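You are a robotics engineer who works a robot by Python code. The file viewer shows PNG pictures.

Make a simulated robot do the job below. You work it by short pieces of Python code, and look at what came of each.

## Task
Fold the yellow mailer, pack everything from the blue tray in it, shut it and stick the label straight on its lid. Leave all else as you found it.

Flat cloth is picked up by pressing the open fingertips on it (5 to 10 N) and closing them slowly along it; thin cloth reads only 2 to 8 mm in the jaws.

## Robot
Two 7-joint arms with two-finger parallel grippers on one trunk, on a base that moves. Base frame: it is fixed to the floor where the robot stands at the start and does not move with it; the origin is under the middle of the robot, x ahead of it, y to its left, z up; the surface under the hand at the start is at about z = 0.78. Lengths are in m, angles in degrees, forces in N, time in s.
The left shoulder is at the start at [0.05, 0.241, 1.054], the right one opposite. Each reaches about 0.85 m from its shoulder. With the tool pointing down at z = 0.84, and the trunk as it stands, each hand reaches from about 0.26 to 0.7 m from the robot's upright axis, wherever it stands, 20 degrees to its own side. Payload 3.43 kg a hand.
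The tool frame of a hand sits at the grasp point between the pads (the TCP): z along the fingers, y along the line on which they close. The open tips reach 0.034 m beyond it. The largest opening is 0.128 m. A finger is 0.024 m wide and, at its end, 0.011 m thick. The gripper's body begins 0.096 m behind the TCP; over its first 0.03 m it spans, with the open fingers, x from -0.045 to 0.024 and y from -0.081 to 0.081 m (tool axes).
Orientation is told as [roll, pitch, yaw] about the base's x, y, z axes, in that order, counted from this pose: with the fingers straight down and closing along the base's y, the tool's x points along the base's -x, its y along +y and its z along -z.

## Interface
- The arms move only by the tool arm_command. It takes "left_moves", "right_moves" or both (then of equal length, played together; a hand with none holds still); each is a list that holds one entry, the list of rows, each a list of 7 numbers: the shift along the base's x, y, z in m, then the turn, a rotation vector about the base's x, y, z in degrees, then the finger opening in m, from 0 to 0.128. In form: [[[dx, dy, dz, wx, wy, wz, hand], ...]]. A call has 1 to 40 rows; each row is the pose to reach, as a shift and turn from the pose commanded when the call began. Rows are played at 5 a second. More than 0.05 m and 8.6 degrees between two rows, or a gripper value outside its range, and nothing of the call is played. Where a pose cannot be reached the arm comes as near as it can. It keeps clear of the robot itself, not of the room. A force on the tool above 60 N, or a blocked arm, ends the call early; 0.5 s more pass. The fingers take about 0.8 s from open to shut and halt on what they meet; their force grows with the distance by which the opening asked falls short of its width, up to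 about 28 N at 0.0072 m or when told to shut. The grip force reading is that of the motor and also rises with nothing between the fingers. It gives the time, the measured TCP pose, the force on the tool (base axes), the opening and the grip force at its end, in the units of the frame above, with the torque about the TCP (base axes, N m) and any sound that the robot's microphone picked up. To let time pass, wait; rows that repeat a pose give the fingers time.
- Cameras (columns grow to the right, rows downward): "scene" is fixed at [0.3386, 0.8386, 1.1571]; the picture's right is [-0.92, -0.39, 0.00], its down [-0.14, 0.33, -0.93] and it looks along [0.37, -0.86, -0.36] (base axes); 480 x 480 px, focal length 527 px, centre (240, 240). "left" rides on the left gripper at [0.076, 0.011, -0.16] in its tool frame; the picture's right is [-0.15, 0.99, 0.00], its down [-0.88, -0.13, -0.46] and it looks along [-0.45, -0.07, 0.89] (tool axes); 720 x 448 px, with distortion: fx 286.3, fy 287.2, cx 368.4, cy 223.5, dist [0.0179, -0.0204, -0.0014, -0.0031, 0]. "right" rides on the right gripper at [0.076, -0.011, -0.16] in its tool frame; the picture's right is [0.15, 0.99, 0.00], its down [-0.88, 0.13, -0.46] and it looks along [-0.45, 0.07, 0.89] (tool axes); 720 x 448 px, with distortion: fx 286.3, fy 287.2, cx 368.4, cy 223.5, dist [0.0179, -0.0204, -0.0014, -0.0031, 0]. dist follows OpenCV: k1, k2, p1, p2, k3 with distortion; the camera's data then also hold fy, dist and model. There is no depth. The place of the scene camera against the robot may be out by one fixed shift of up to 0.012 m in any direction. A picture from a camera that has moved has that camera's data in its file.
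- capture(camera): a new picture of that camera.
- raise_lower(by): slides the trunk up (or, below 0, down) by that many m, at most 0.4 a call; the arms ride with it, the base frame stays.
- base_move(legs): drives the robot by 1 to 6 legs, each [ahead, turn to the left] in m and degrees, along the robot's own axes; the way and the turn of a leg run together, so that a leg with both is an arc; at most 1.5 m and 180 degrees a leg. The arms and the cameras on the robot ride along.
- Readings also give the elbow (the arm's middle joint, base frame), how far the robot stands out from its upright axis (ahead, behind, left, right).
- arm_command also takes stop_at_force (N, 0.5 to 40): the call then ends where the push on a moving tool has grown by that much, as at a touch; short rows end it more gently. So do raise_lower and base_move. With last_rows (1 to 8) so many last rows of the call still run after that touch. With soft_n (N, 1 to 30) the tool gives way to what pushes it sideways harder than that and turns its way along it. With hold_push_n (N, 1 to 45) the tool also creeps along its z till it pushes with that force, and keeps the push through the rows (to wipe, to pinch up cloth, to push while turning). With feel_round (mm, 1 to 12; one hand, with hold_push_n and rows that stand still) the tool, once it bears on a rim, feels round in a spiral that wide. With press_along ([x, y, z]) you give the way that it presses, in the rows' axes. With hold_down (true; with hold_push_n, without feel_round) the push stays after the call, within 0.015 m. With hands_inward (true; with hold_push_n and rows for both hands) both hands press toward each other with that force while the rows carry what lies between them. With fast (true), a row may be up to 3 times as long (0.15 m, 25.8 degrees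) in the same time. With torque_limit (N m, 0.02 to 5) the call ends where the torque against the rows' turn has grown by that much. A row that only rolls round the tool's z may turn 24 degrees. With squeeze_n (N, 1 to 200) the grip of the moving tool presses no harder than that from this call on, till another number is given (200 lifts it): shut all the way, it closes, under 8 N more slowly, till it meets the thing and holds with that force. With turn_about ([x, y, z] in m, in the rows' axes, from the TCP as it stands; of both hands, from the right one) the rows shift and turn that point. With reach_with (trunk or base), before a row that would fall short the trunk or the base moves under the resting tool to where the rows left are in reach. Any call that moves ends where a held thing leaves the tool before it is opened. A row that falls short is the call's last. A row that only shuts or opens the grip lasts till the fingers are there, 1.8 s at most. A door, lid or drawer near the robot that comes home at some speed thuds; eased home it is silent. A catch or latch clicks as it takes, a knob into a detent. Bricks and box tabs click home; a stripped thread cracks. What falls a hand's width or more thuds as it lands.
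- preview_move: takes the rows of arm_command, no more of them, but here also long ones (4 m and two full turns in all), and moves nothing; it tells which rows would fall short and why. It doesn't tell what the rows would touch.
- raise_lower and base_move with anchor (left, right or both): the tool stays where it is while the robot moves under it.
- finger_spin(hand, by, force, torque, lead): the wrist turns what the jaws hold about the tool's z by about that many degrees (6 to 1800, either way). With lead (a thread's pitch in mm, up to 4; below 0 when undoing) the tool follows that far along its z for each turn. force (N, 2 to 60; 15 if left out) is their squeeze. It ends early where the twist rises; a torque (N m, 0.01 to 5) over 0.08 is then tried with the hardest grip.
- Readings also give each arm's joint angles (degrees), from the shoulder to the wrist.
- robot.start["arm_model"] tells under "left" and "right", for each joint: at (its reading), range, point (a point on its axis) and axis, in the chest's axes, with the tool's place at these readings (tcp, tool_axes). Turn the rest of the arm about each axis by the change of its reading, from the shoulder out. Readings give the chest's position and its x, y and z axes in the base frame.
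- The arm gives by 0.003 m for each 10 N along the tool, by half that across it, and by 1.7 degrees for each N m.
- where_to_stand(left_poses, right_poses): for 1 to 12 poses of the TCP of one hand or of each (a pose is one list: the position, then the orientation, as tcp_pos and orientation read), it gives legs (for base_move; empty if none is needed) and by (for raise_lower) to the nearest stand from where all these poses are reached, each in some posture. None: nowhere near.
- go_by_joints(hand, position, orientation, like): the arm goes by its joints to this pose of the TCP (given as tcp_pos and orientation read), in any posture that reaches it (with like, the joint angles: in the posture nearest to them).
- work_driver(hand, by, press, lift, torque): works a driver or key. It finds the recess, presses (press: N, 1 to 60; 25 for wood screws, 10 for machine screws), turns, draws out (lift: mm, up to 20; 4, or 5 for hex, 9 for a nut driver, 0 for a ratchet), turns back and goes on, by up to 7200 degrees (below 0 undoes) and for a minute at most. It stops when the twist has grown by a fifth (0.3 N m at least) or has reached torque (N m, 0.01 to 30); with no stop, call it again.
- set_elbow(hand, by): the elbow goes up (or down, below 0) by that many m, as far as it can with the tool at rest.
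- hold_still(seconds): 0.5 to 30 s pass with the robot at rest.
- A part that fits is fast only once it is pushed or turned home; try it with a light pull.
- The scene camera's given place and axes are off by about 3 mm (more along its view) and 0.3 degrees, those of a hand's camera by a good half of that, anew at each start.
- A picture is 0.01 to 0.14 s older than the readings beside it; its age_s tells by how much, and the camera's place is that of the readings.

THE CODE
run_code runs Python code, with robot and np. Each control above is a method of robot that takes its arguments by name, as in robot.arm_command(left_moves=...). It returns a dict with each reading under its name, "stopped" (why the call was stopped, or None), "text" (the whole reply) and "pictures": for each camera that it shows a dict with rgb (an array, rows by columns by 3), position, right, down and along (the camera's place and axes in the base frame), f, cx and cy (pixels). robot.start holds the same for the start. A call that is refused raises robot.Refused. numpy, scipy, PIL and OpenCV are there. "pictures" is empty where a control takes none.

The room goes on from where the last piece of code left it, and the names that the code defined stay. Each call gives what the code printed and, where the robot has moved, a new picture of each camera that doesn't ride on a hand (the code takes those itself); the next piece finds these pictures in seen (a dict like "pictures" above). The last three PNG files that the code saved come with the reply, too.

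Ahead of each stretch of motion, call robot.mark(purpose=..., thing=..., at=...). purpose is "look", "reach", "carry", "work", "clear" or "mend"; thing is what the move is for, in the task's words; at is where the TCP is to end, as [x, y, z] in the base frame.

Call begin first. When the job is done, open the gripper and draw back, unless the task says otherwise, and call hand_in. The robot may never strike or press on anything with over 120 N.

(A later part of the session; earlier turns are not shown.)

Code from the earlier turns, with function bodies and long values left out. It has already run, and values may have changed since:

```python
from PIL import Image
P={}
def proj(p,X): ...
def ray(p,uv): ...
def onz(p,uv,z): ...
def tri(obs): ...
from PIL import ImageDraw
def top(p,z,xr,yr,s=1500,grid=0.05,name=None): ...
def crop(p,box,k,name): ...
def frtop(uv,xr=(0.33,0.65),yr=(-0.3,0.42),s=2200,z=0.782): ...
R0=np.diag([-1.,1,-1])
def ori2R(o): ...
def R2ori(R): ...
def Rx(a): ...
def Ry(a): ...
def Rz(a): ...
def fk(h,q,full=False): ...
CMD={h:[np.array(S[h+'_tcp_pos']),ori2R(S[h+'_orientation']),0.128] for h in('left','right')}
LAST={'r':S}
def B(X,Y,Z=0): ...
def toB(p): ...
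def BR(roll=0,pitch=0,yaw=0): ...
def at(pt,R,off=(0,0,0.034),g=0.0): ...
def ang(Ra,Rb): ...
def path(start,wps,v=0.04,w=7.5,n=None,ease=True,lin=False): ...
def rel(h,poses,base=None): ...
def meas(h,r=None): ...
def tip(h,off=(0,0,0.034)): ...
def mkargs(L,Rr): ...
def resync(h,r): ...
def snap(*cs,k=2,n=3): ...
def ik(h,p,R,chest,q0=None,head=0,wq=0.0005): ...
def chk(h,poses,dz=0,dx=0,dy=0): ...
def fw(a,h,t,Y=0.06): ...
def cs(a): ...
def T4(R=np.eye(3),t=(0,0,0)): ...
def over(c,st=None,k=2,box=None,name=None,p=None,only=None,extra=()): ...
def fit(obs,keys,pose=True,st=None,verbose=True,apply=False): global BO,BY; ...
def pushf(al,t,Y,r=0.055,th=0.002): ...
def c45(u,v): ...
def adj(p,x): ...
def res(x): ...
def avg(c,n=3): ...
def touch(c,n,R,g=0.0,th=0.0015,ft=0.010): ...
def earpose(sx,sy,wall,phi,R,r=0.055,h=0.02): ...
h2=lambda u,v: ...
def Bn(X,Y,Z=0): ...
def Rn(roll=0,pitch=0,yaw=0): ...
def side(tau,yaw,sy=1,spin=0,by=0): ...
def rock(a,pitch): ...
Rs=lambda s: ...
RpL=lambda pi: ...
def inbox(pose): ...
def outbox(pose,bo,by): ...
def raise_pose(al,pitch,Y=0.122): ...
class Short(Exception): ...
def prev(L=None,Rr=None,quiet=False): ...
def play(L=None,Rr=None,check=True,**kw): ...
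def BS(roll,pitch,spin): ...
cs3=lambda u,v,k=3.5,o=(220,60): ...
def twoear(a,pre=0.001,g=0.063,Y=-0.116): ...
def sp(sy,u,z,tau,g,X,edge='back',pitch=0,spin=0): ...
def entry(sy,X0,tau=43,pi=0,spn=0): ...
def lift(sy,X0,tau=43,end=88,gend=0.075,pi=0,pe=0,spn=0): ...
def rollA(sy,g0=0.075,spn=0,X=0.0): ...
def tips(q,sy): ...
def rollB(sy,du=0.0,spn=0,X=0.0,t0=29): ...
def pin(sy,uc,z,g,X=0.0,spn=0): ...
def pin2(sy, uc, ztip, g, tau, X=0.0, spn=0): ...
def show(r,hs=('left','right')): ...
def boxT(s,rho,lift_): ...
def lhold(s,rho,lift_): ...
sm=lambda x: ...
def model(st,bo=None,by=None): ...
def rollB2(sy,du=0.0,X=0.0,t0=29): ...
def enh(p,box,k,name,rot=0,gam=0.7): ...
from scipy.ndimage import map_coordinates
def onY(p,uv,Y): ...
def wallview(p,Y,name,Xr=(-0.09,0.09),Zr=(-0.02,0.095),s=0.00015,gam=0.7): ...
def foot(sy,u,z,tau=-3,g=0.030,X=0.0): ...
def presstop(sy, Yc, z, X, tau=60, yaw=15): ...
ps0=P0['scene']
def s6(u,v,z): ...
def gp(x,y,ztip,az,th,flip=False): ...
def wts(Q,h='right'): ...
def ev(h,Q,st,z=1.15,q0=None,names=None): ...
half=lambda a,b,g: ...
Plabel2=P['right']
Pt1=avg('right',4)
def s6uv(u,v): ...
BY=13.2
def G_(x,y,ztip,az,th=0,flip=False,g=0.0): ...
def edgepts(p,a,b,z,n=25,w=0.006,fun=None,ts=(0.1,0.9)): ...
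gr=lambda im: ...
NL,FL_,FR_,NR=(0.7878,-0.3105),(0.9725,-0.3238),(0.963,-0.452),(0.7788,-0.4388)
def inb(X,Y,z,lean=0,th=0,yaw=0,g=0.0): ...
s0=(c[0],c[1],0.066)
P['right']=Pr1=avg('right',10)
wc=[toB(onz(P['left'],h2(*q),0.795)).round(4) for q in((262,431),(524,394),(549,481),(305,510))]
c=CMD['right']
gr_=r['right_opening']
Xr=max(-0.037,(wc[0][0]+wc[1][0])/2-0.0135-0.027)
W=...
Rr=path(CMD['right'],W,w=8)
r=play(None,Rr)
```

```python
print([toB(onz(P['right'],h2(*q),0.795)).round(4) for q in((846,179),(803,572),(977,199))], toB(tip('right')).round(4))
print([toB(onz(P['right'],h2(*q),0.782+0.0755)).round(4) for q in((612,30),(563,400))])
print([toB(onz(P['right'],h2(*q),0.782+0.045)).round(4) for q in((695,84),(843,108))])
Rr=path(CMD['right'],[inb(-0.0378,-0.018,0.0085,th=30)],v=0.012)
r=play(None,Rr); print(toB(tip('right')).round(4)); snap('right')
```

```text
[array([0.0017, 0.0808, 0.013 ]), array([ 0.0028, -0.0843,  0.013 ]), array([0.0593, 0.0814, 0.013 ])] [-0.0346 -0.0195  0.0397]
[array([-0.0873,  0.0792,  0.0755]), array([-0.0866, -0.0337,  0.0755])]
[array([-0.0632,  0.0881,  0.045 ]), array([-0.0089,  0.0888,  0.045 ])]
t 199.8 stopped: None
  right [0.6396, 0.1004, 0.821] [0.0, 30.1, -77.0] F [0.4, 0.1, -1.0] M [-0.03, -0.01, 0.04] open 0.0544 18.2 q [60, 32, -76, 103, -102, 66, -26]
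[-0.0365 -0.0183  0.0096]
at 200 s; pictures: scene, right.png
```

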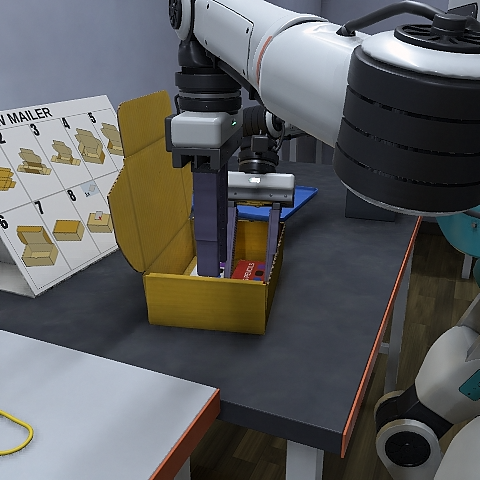

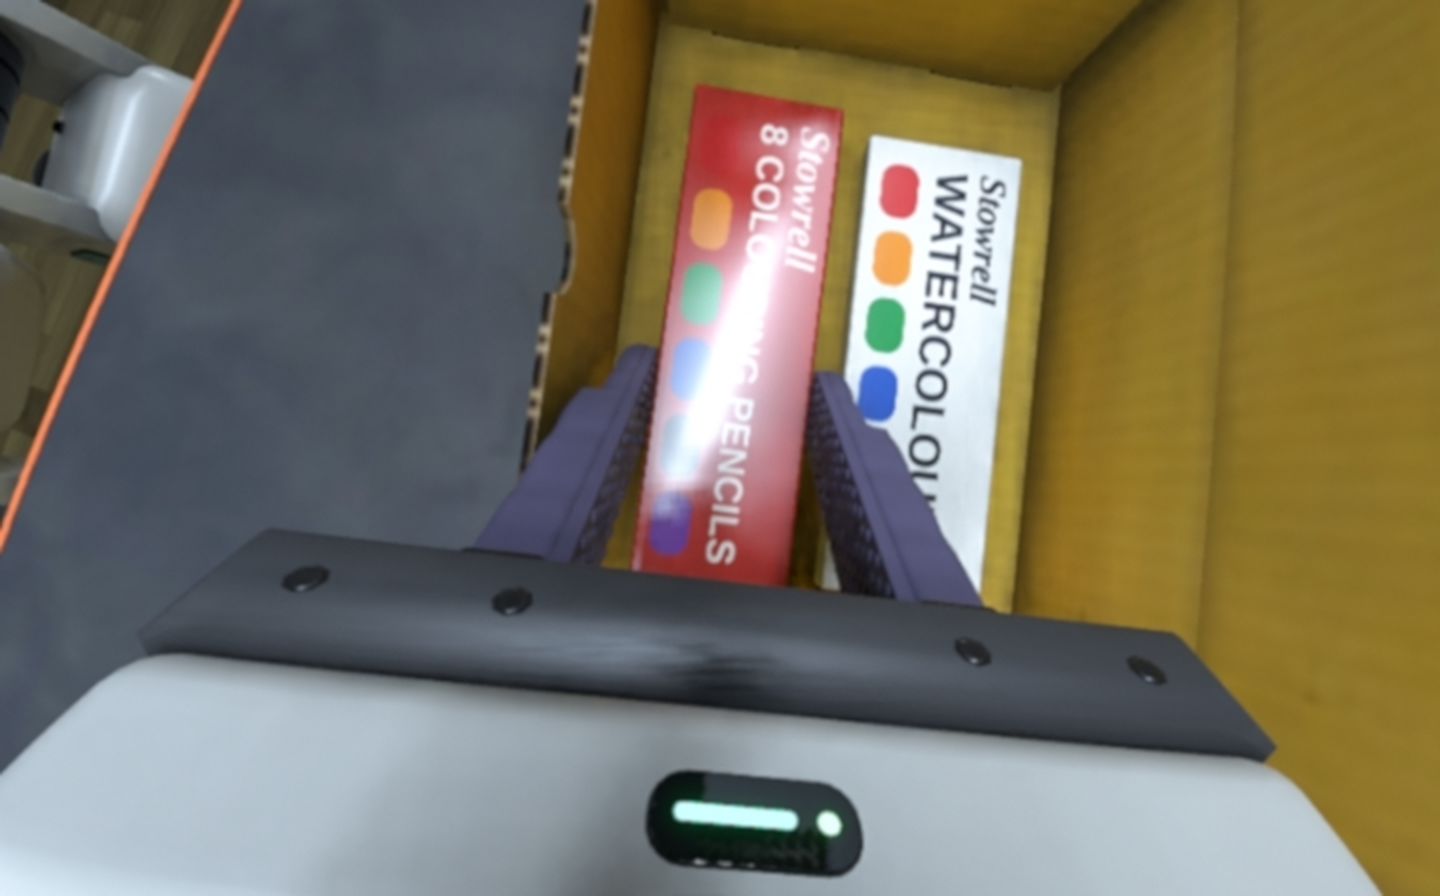

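```python
r=LAST['r']; STN=tuple(r['robot x, y, heading']); CH=r['chest position']; print(STN,CH)
BW,BL_,BT,ZF=0.130,0.184,0.008,0.784
def bookT(c,psi,beta):
    """book frame: x along its length, y to the raised (left) edge, origin at the middle of the low edge's underside"""
    o=np.array([c[0],c[1],ZF])+Rz(psi)@[0,-BW/2,0]; return Rz(psi)@Rx(beta),o
def Fpose(c,psi,beta,s=0.015,g=0.120,push=0.0,pit=0):
    Q,o=bookT(c,psi,beta); R=Q@Rx(-3.4)@Ry(-pit)@Rz(180)@R0
    return at(o+Q@[s,BW-0.120/2,0.0045]-[0,0,push],R,g=g)
def Lpose(Q,o,s=-0.028,depth=0.025,g=0.03,gam=0):
    R=Q@Rz(gam)@np.array([[-1,0,0],[0,0,-1],[0,-1,0]]).astype(float)
    return at(o+Q@[s,BW-depth,BT/2],R,g=g)
cB=(0.812,-0.335); psi=45
Q,o=bookT(cB,psi,22); a=Lpose(Q,o); print(np.linalg.det(a[1]),a[1].round(2))
def boxbook(X,Y,z,beta): return Rz(BY+90)@Rx(beta),B(X,Y,z)
ev('right',[G_(0.8755,-0.381,0.792,-4,0,True),G_(*cB,0.792,45,0,True),Fpose(cB,psi,0),Fpose(cB,psi,22)],(CH[0],CH[1],STN[2]),CH[2])
ev('left',[at(B(-0.1,0.0,0.15),Rz(BY+60)@R0),Lpose(*bookT(cB,psi,45),depth=-0.08),Lpose(Q,o,depth=-0.03),a,Lpose(*boxbook(0.05,-0.3,0.09,50)),Lpose(*boxbook(0.06,0,0.09,65)),Lpose(*boxbook(0.07,0,0.014,65)),at(B(-0.045,-0.028,0.03),Lpose(*boxbook(0.07,0,0.014,65))[1])],(CH[0],CH[1],STN[2]),CH[2])
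```

```text
(0.2295, 0.0175, 12.1) [0.2306, 0.0129, 1.1465]
1.0 [[-0.71 -0.26  0.66]
 [-0.71  0.26 -0.66]
 [ 0.   -0.93 -0.37]]
     [ 0.876 -0.381  0.826] [  72   51  -71   46 -101   86   10] err 0.000 0.0 elbow [ 0.58 -0.39  1.09]
     [ 0.812 -0.335  0.826] [ 68  63 -73  76 -99  85 -20] err 0.000 0.0 elbow [ 0.53 -0.44  1.09]
     [ 0.818 -0.319  0.822] [  68   61  -74   79 -103   84  -16] err 0.000 0.0 elbow [ 0.54 -0.44  1.09]
     [ 0.832 -0.333  0.847] [ 73  48 -69  40 -90 100 -42] err 0.000 0.0 elbow [ 0.58 -0.38  1.09]
     [0.57  0.12  0.966] [ 86  19 -75 113 -88 104 -26] err 0.000 0.0 elbow [0.5  0.4  1.13]
     [ 0.718 -0.281  0.959] [  83  -23  -90   70 -128   48  -45] err 0.028 6.9 elbow [0.53 0.18 1.11]
     [ 0.712 -0.275  0.86 ] [  64  -23  -98   64 -164   34  -28] err 0.007 6.5 elbow [0.5  0.18 1.02]
     [ 0.748 -0.311  0.84 ] [  52  -23  -86   55 -164   22  -49] err 0.040 7.7 elbow [0.47 0.17 0.98]
     [ 0.707 -0.184  0.981] [  94  -23  -90   78 -127   83   10] err 0.042 14.1 elbow [0.53 0.18 1.16]
     [0.678 0.117 1.   ] [  99   16  -87  107 -105   93    2] err 0.000 0.0 elbow [0.51 0.39 1.2 ]
     [0.688 0.119 0.924] [  92   16  -94  107 -114   87    3] err 0.000 0.0 elbow [0.51 0.39 1.16]
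     [0.616 0.102 0.843] [  84   14 -102  117 -126   88   18] err 0.000 0.0 elbow [0.51 0.38 1.11]
at 200 s; pictures: none, as the robot has not moved
```

```python
def faceview(p,a,b,name,s=0.00012):
    a=np.array(a);b=np.array(b); Lh=np.linalg.norm(b-a); ts=np.arange(-0.01,Lh+0.01,s); zs=np.arange(0.805,0.772,-s); TT,ZZ=np.meshgrid(ts,zs)
    pts=np.concatenate([a+TT[...,None]*(b-a)/Lh,ZZ[...,None]],-1).reshape(-1,3); uv=proj(p,pts)
    im=np.stack([map_coordinates(p['rgb'][...,c].astype(float),[uv[:,1],uv[:,0]],order=3,cval=0) for c in range(3)],-1).reshape(len(zs),len(ts),3)
    I=Image.fromarray(np.clip(im,0,255).astype('uint8')); d=ImageDraw.Draw(I)
    for z in np.arange(0.775,0.805,0.005): y=(0.805-z)/s; d.line([(0,y),(25,y)],fill=(255,0,0)); d.text((28,y-5),'%.3f'%z,fill=(255,0,0))
    return I
ims=[faceview(Plabel2,NL,NR,''),faceview(Pt1,NL,NR,''),faceview(ps0,NL,FL_,'').resize((1240,275))]
I=Image.new('RGB',(1250,840)); [I.paste(m,(0,280*i)) for i,m in enumerate(ims)]; I.save('a.png')
def bookL(m,psi,beta): return Rz(psi)@Rx(beta),np.array([m[0],m[1],ZF])
def Fpose(Q,o,s=0.015,g=0.124,roll=2.8,pit=12,dz=0.0):
    R=Q@Rx(-roll)@Ry(-pit)@Rz(180)@R0
    return at(o+Q@[s,BW-0.124/2,BT-0.124/2*np.sin(np.radians(roll))+0.012*np.sin(np.radians(pit))]+[0,0,dz],R,g=g)
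m0=np.array([0.871,-0.4455]); m1=np.array([0.825,-0.285])
st=(CH[0],CH[1],STN[2])
ev('right',[Fpose(*bookL(m0,-4,0)),Fpose(*bookL(m0,-4,15)),Fpose(*bookL(m0,-4,28)),Fpose(*bookL(m1,20,28))],st,CH[2])
Q,o=bookL(m1,20,28)
for gam in(0,15):
    ev('left',[at(B(-0.1,0.0,0.15),Rz(BY+60)@R0),Lpose(Q,o,depth=-0.03,gam=gam),Lpose(Q,o,gam=gam),Lpose(*boxbook(0.05,-0.25,0.09,50),gam=gam),Lpose(*boxbook(0.06,0,0.09,65),gam=gam),Lpose(*boxbook(0.07,0,0.014,65),gam=gam),at(B(-0.045,-0.028,0.03),Lpose(*boxbook(0.07,0,0.014,65),gam=gam)[1])],st,CH[2])
```

```text
[ 0.884 -0.377  0.825] [  67   59  -69   65 -108   75   22] err 0.000 0.0 elbow [ 0.54 -0.43  1.08]
     [ 0.883 -0.389  0.841] [ 64  62 -62  58 -92  74   9] err 0.000 0.0 elbow [ 0.53 -0.44  1.08]
     [ 0.882 -0.404  0.853] [ 62  61 -55  45 -80  77  -5] err 0.000 0.0 elbow [ 0.53 -0.44  1.08]
     [ 0.818 -0.242  0.853] [ 57  63 -58  77 -79  76   1] err 0.000 0.0 elbow [ 0.52 -0.45  1.07]
     [0.57  0.12  0.966] [ 86  19 -75 113 -88 104 -26] err 0.000 0.0 elbow [0.5  0.4  1.13]
     [ 0.741 -0.135  0.879] [  59    2  -78   75 -101   32 -114] err 0.000 0.0 elbow [0.49 0.3  0.99]
     [ 0.757 -0.181  0.853] [  57   -9  -77   59  -97   30 -124] err 0.000 0.0 elbow [0.49 0.25 0.99]
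     [ 0.695 -0.136  0.981] [  94  -23  -90   80 -125   91   11] err 0.021 7.2 elbow [0.53 0.18 1.17]
     [0.678 0.117 1.   ] [  95   15  -82  107 -108   98    0] err 0.000 0.0 elbow [0.51 0.38 1.17]
     [0.688 0.119 0.924] [  88   16  -89  107 -117   91    1] err 0.000 0.0 elbow [0.51 0.39 1.13]
     [0.616 0.102 0.843] [  79   15  -98  117 -129   92   15] err 0.000 0.0 elbow [0.51 0.38 1.08]
     [0.57  0.12  0.966] [ 86  19 -75 113 -88 104 -26] err 0.000 0.0 elbow [0.5  0.4  1.13]
     [ 0.733 -0.139  0.878] [  63    2  -89   87 -152   31  -58] err 0.000 0.0 elbow [0.5  0.31 1.  ]
     [ 0.749 -0.185  0.852] [  61   -8  -91   72 -153   26  -59] err 0.000 0.0 elbow [0.5  0.26 1.  ]
     [ 0.698 -0.144  0.98 ] [  95  -23  -90   79 -122   95   11] err 0.051 17.1 elbow [0.53 0.18 1.17]
     [0.681 0.109 0.999] [  99    3  -89   95 -105  107    3] err 0.000 0.0 elbow [0.53 0.32 1.2 ]
     [0.69  0.111 0.923] [  93    3  -96   94 -112  101    4] err 0.000 0.0 elbow [0.53 0.32 1.16]
     [0.618 0.094 0.842] [  84    0 -103  104 -118  101   20] err 0.000 0.0 elbow [0.53 0.31 1.11]
at 200 s; pictures: a.png
```

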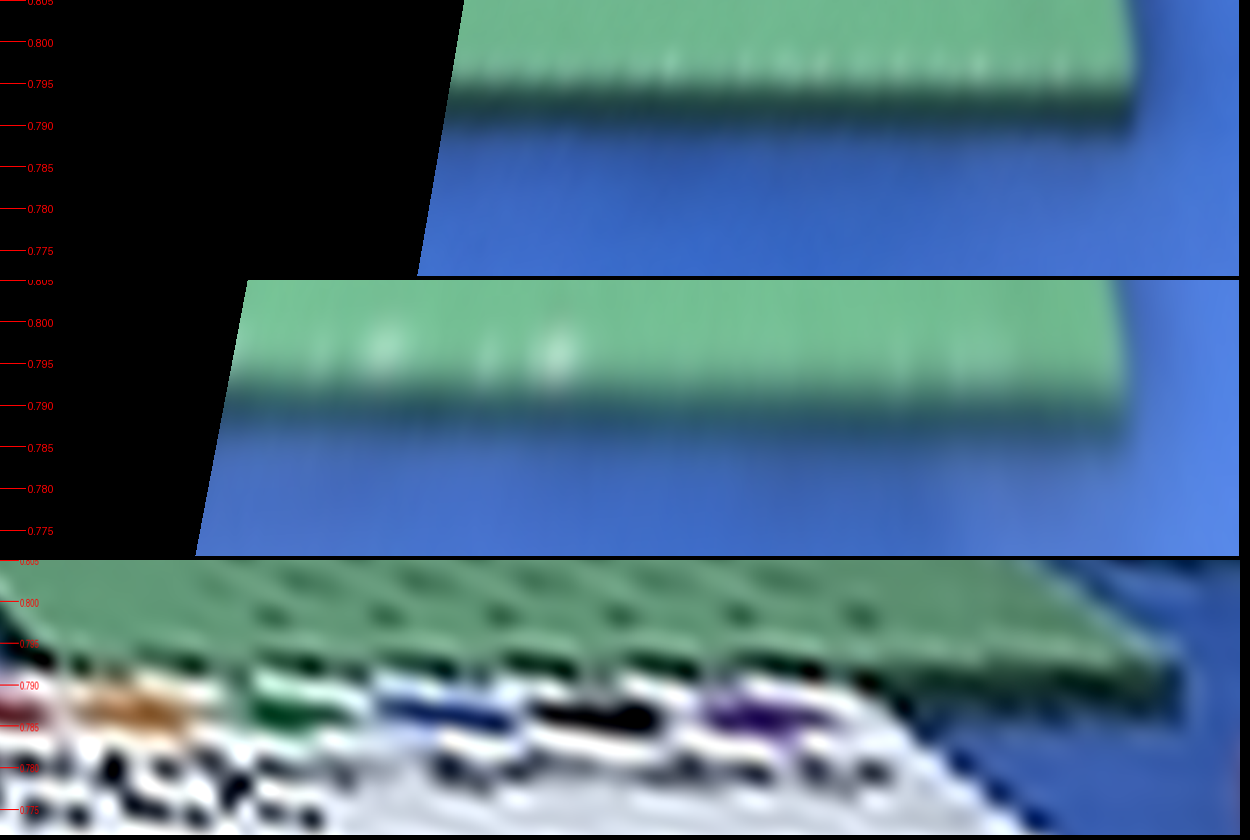

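```python
BT=0.0055; ZF=0.7850; psi0=-4.1
m0=np.array([0.87,-0.38])+0.0055*cs(psi0)-0.0650*cs(90+psi0)
def Fpose(Q,o,s=0.012,g=0.125,roll=2.0,pit=6,dz=0.0,vB=0.0065,gc=0.125):
    """rear finger's pad edge on the cover, vB from the low edge"""
    R=Q@Rx(-roll)@Ry(-pit)@Rz(180)@R0
    return at(o+Q@[s,vB,BT+0.012*np.sin(np.radians(pit))]+[0,0,dz],R,(0,gc/2,0.034),g)
F0=Fpose(*bookL(m0,psi0,0),dz=0.012); print(F0[0],F0[0]+F0[1]@[0,0.0625,0.034],F0[0]+F0[1]@[0,-0.0625,0.034])
c=CMD['right']; s0=(c[0],c[1],0.061)
W=[inb(-0.037,-0.028,0.05,th=30,g=0.061)+(0.03,),inb(-0.033,-0.06,0.105,th=28,g=0.061),inb(-0.01,-0.25,0.125,th=18,yaw=-35,g=0.09),Fpose(*bookL(m0+[-0.02,0.03],psi0+18,0),dz=0.07),F0]
Rr=[s0]+path(s0,W,w=8.3)
m1=np.array([0.825,-0.288]); Q1,o1=bookL(m1,20,28)
Lr=Lpose(Q1,o1,depth=-0.055,g=0.034)
c=CMD['left']; Lq=path(c,[at(B(-0.035,0.02,0.135),Rz(BY+3)@Rx(-25)@R0,g=0.034),at(B(-0.015,-0.18,0.135),Rz(BY+6)@Rx(-52)@R0,g=0.034),Lr],w=8)
n0=max(7,len(Rr)-len(Lq)); L=[tuple(c)]*n0+Lq; Rr+=[Rr[-1]]*(len(L)-len(Rr))
print(len(L),min(np.linalg.norm(a[0]-b[0]) for a,b in zip(L,Rr)))
robot.mark(purpose='reach',thing='exercise book in the blue tray',at=(F0[0]-[0,0,0.012]).round(3).tolist())
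r=play(L,Rr)
P['right']=Pb1=avg('right',12); Image.fromarray(Pb1['rgb']).resize((1440,896),Image.LANCZOS).save('right.png'); snap('left','scene')
```

```text
[ 0.88427798 -0.37586826  0.83536627] [ 0.88327261 -0.43960149  0.80375434] [ 0.89220435 -0.31499734  0.7993919 ]
21 0.2731301401827983
t 205.4 stopped: None
  left [0.7331, -0.1176, 0.892] [-61.8, 0.2, 20.3] F [0.1, -0.1, 0.5] M [0.02, -0.01, 0.01] open 0.0337 0.1 q [55, 4, -71, 80, -107, 38, -113]
  right [0.8859, -0.376, 0.8358] [1.9, 6.2, 176.0] F [0.0, 0.3, 0.4] M [0.01, 0.02, -0.01] open 0.1235 0.0 q [70, 53, -69, 54, -106, 82, 16]
at 205 s; pictures: scene, right.png, left.png, scene.png
```

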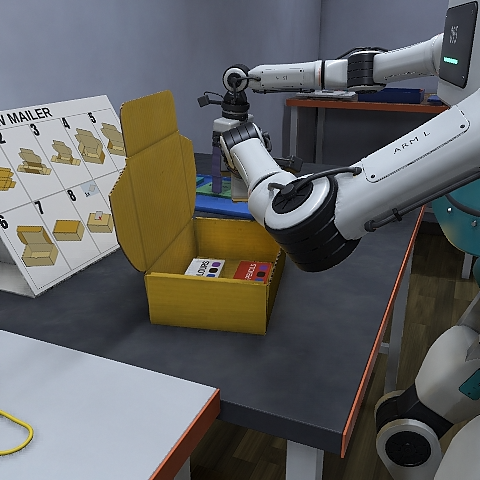

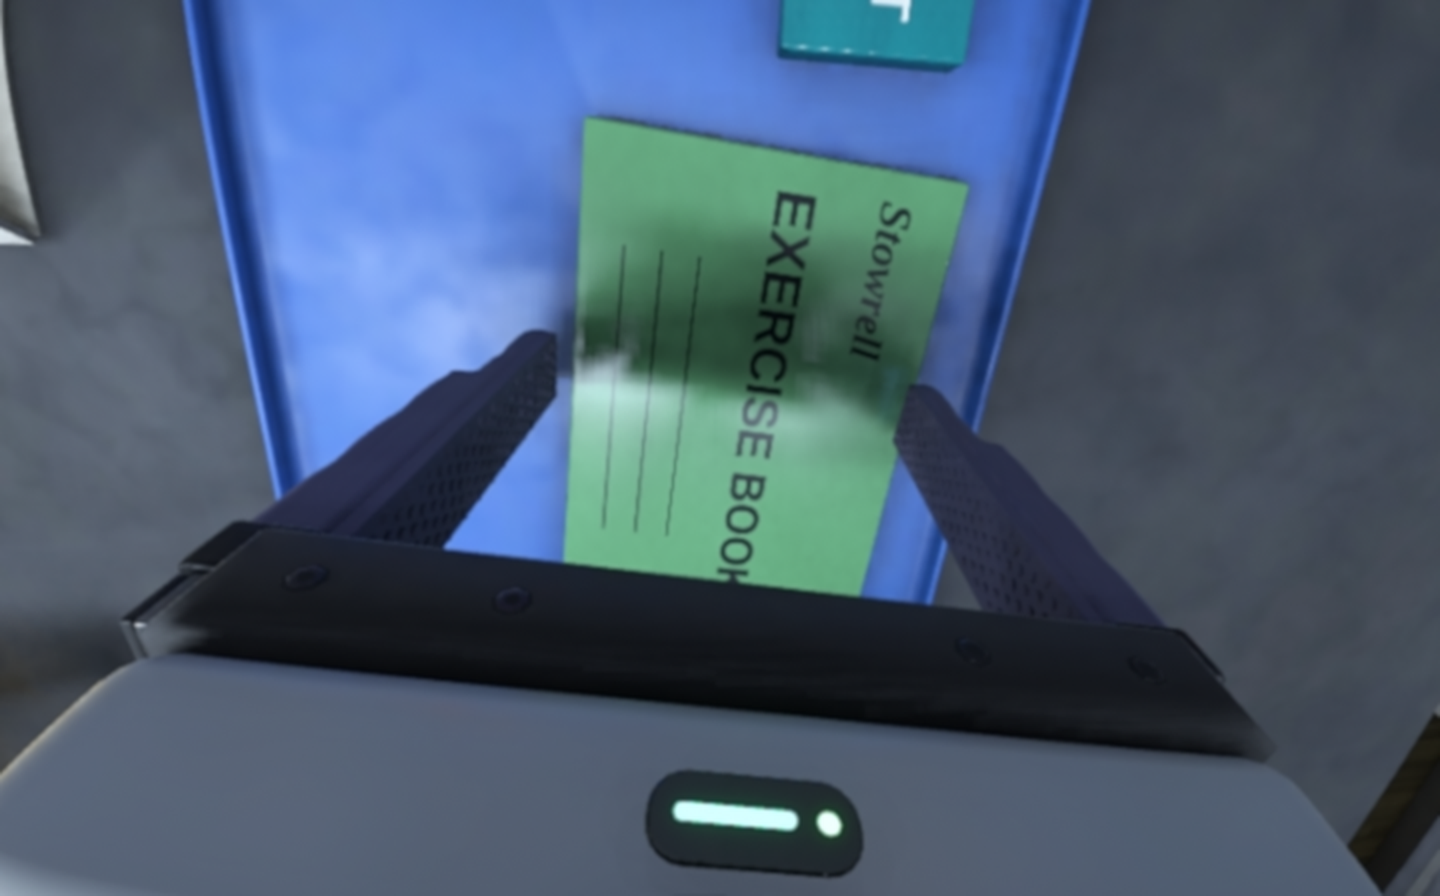

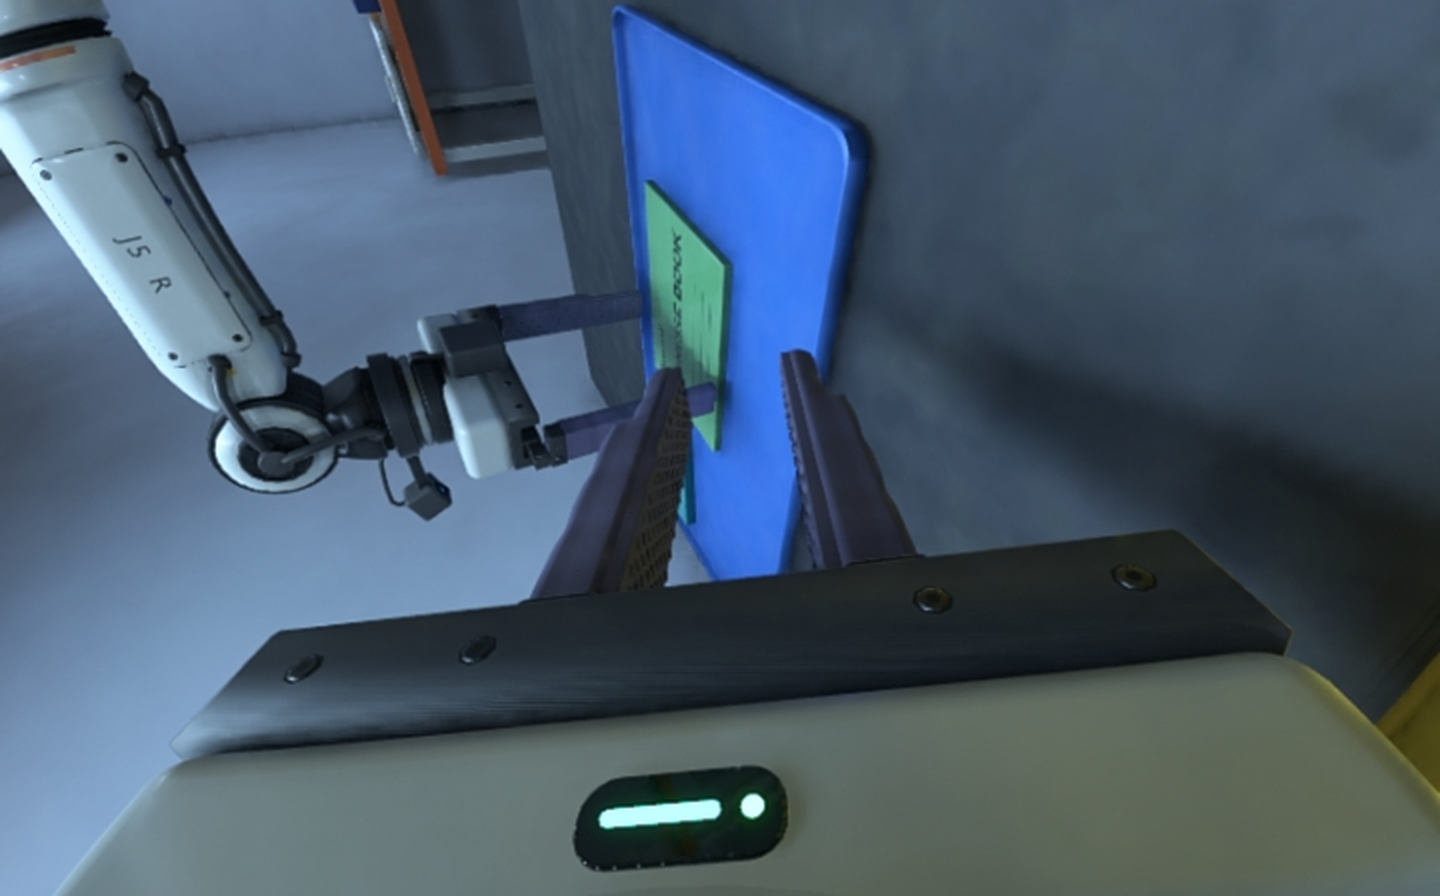

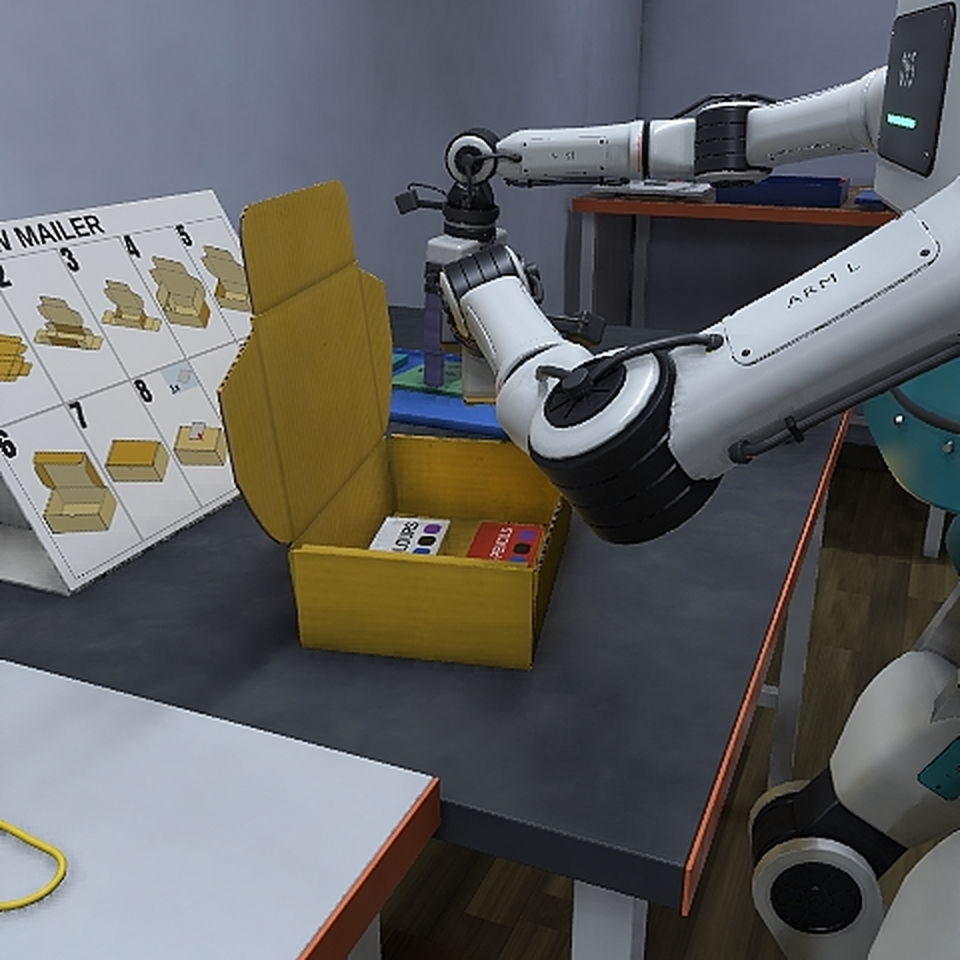

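```python
pR,RR=meas('right',r)
def ontool(p,uv,zt,h='right'):
    pp,R_=meas(h,LAST['r']); d=R_.T@ray(p,np.array(uv)); o=R_.T@(p['position']-pp); return o+d*(zt-o[2])/d[2]
for q in((556,335),(555,394),(912,386),(896,438)): print(ontool(Pb1,h2(*q),0.033).round(4))
for z in(0.789,0.791,0.793):
    o=[]
    for a,b in((NL,FL_),(FR_,NR)):
        E=edgepts(Pb1,a,b,0.791,fun=gr,ts=(0.55,0.95),w=0.004) if False else None
    A_=[onz(Pb1,h2(*q),z) for q in((584,119),(578,270),(563,560))]; B_=[onz(Pb1,h2(*q),z) for q in((969,184),(935,320),(861,595))]
    f=lambda Q:[round(float((q[:2]-m0)@cs(90+psi0)),4) for q in Q]; print(z,f(A_),f(B_))
for sg in(1,-1): t=pR+RR@[0,sg*r['right_opening']/2,0.034]; print(round(float((t[:2]-m0)@cs(90+psi0)),4),t[2].round(4))
crop(Pb1,(240,140,500,240),5,'a.png')
```

```text
[ 0.015 -0.066  0.033]
[-0.0067 -0.0664  0.033 ]
[0.0149 0.0592 0.033 ]
[-0.0059  0.0591  0.033 ]
0.789 [0.1313, 0.1314, 0.1324] [0.0012, 0.0006, 0.0013]
0.791 [0.1309, 0.131, 0.132] [0.002, 0.0015, 0.0021]
0.793 [0.1305, 0.1306, 0.1316] [0.0029, 0.0023, 0.003]
0.0073 0.8041
0.1307 0.8
at 205 s; pictures: a.png
```

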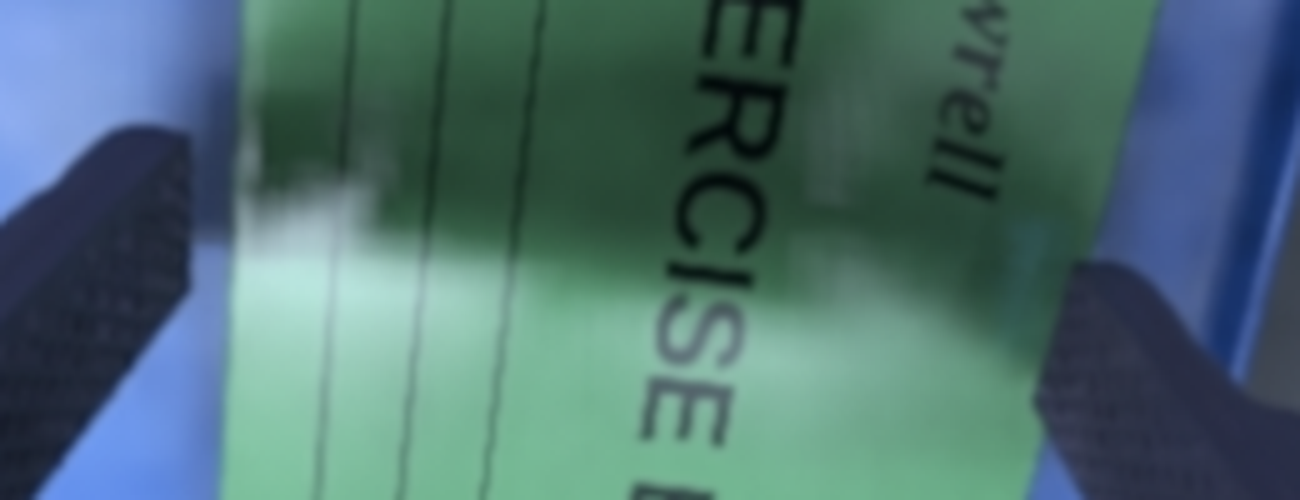

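```python
m0=m0-0.0015*cs(90+psi0)
Rr=[Fpose(*bookL(m0,psi0,0),dz=0.005,roll=1.6),Fpose(*bookL(m0,psi0,0),dz=0.0,roll=1.4)]; Rr+=[Rr[-1]]*4
robot.mark(purpose='work',thing='exercise book (press on it to tip up an edge)',at=Rr[-1][0].round(3).tolist())
Fc=Rr[-1]
r=play(None,Rr,hold_push_n=12,press_along=[0,0,-1])
pR,RR=meas('right',r)
for sg in(1,-1): t=pR+RR@[-0.0108,sg*r['right_opening']/2,0.034]; print(round(float((t[:2]-m0)@cs(90+psi0)),4),t[2].round(4))
P['right']=avg('right',8); crop(P['right'],(240,140,500,240),5,'a.png'); P['left']=avg('left',8); crop(P['left'],(290,80,400,240),6,'b.png')
```

```text
t 206.8 stopped: None
  right [0.8878, -0.3761, 0.8233] [2.8, 6.0, 175.8] F [-1.5, 2.0, 11.7] M [-0.66, 0.16, -0.14] open 0.1231 0.0 q [70, 52, -70, 53, -106, 81, 16]
  > left_mean force: [-0.05, 0.06, -0.05]
  > right_mean force: [-2.6, 2.25, 13.86]
0.0085 0.7914
0.1315 0.7854
at 207 s; pictures: scene, a.png, b.png
```

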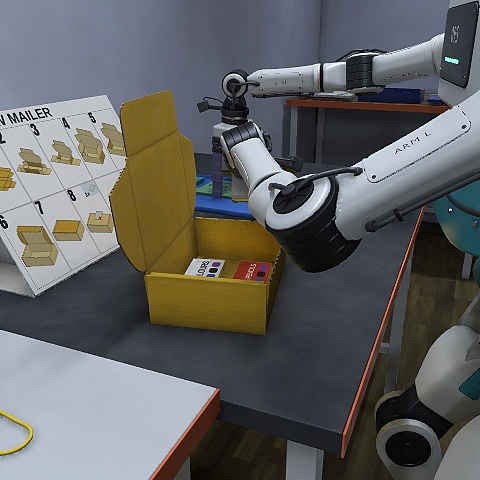

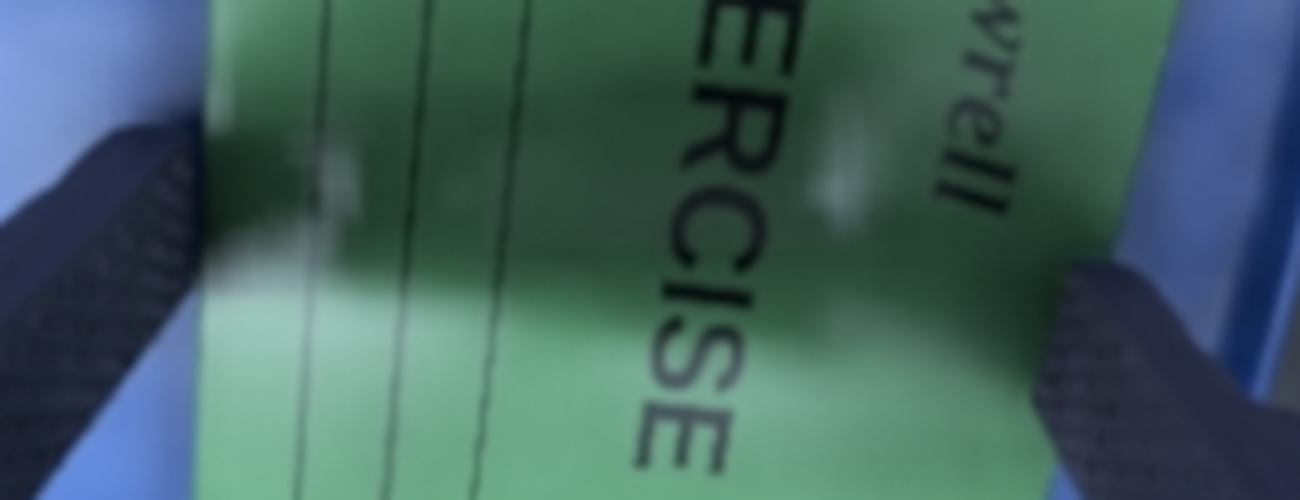

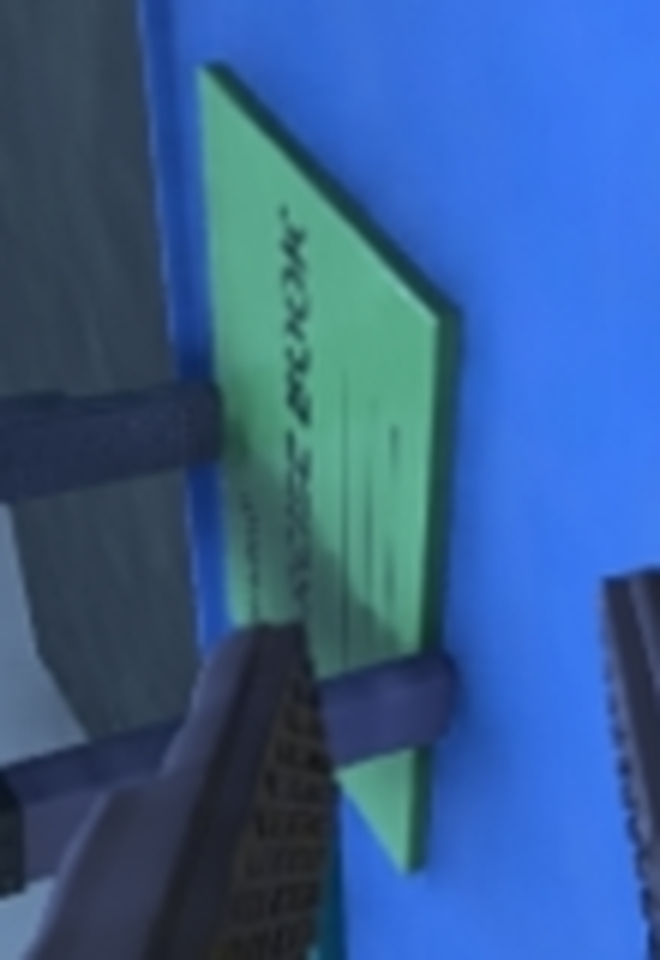

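```python
pR,RR=meas('right',r); CMD['right']=[pR.copy(),RR.copy(),0.125]
r=play(None,[(pR,RR,0.117)]*4,hold_push_n=12,press_along=[0,0,-1],squeeze_n=4.5)
pR,RR=meas('right',r); CMD['right']=[pR.copy(),RR.copy(),0.117]
m0=m0+0.0005*cs(90+psi0); ZF=0.7855
Q0,o0=bookL(m0,psi0,0); Hp=Q0.T@(pR-o0); HR=Q0.T@RR
def Hpose(m,psi,beta,g=0.117):
    Q,o=bookL(m,psi,beta); return (o+Q@Hp,Q@HR,g)
if 0.1175<r['right_opening']<0.1235:
    robot.mark(purpose='work',thing='exercise book (tip its left edge up)',at=Hpose(m0,psi0,11)[0].round(3).tolist())
    r=play(None,[Hpose(m0,psi0,b) for b in(1,3,5.5,8.5,11)],hold_push_n=12,press_along=[0,0,-1])
snap('left','right')
```

```text
t 208.6 stopped: None
  right [0.8879, -0.3759, 0.8233] [2.8, 6.0, 176.0] F [-1.7, 1.5, 10.3] M [-0.62, 0.17, -0.05] open 0.1205 6.0 q [70, 52, -70, 53, -106, 81, 16]
  > left_mean force: [-0.28, -0.34, 0.03]
  > right_mean force: [-1.95, 1.67, 11.92]
t 210.0 stopped: None
  right [0.8874, -0.3854, 0.8369] [-8.1, 6.0, 174.8] F [-3.1, 1.9, 16.8] M [-1.04, 0.42, 0.0] open 0.1204 5.1 q [69, 54, -64, 47, -97, 80, 6]
at 210 s; pictures: scene, left.png, right.png
```

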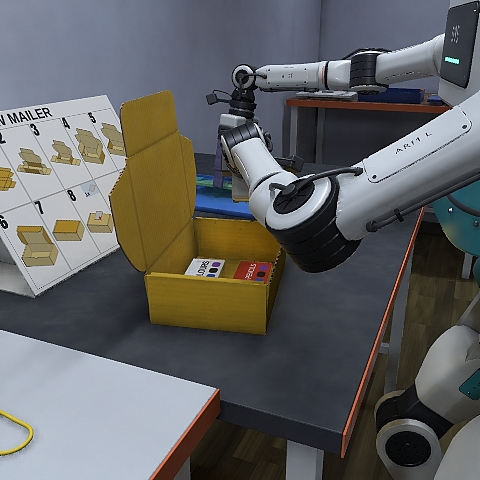

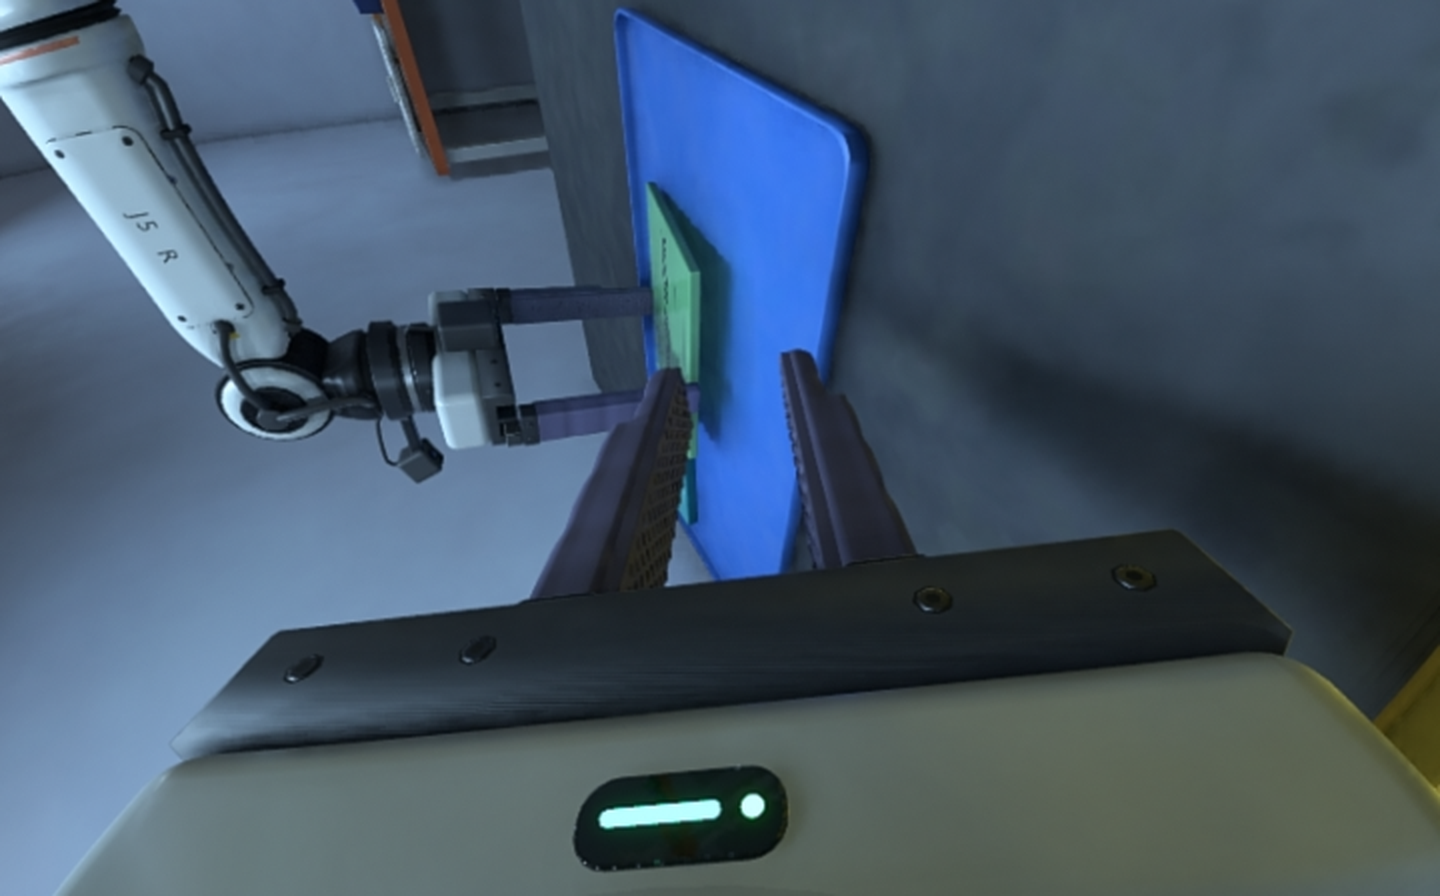

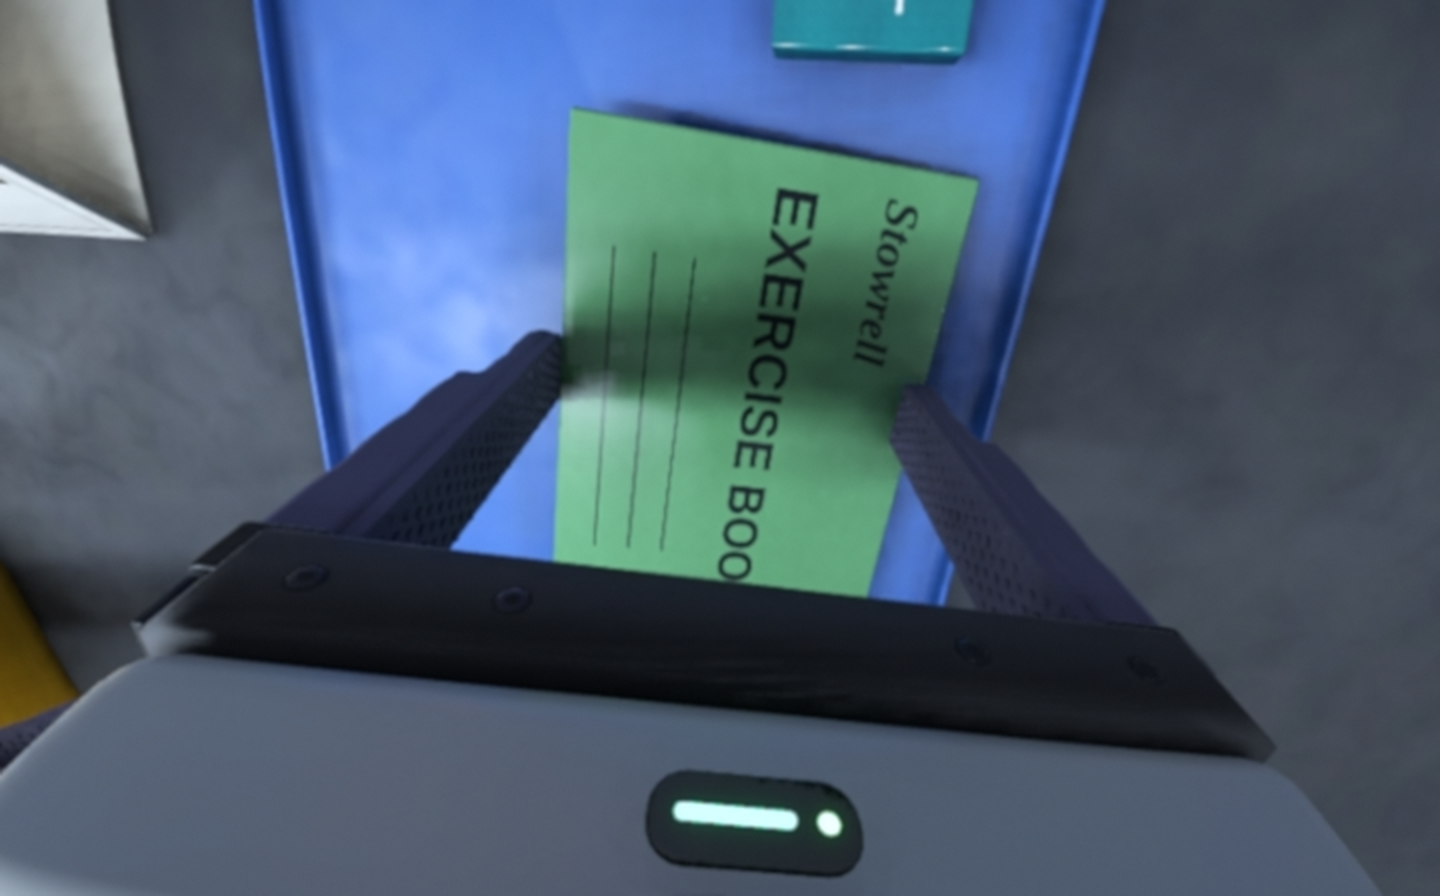

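```python
def hsync(m,psi,beta): CMD['right']=list(Hpose(m,psi,beta))
hsync(m0,psi0,11)
mid=lambda s:(m0+(m1-m0)*s,psi0+(20-psi0)*s)
Rr=[Hpose(m0,psi0,14),Hpose(m0,psi0,18.5),Hpose(*mid(0.01),23),Hpose(*mid(0.05),26.5),Hpose(*mid(0.12),28),Hpose(*mid(0.2),28),Hpose(*mid(0.26),28)]
robot.mark(purpose='carry',thing='exercise book (slide it, tipped, toward the left hand)',at=Hpose(m1,20,28)[0].round(3).tolist())
r=play(None,Rr,hold_push_n=11,press_along=[0,0,-1]); print(Rr[-1][0].round(4),R2ori(Rr[-1][1]).round(1))
snap('left','right')
```

```text
t 211.8 stopped: None
  right [0.8702, -0.3636, 0.8524] [-24.9, 5.9, 179.4] F [0.6, -4.3, 12.0] M [-0.84, -0.01, 0.04] open 0.1204 5.3 q [65, 56, -57, 42, -83, 85, -7]
[ 0.8692 -0.3594  0.8524] [-25.3   5.3 179.4]
at 212 s; pictures: scene, left.png, right.png
```

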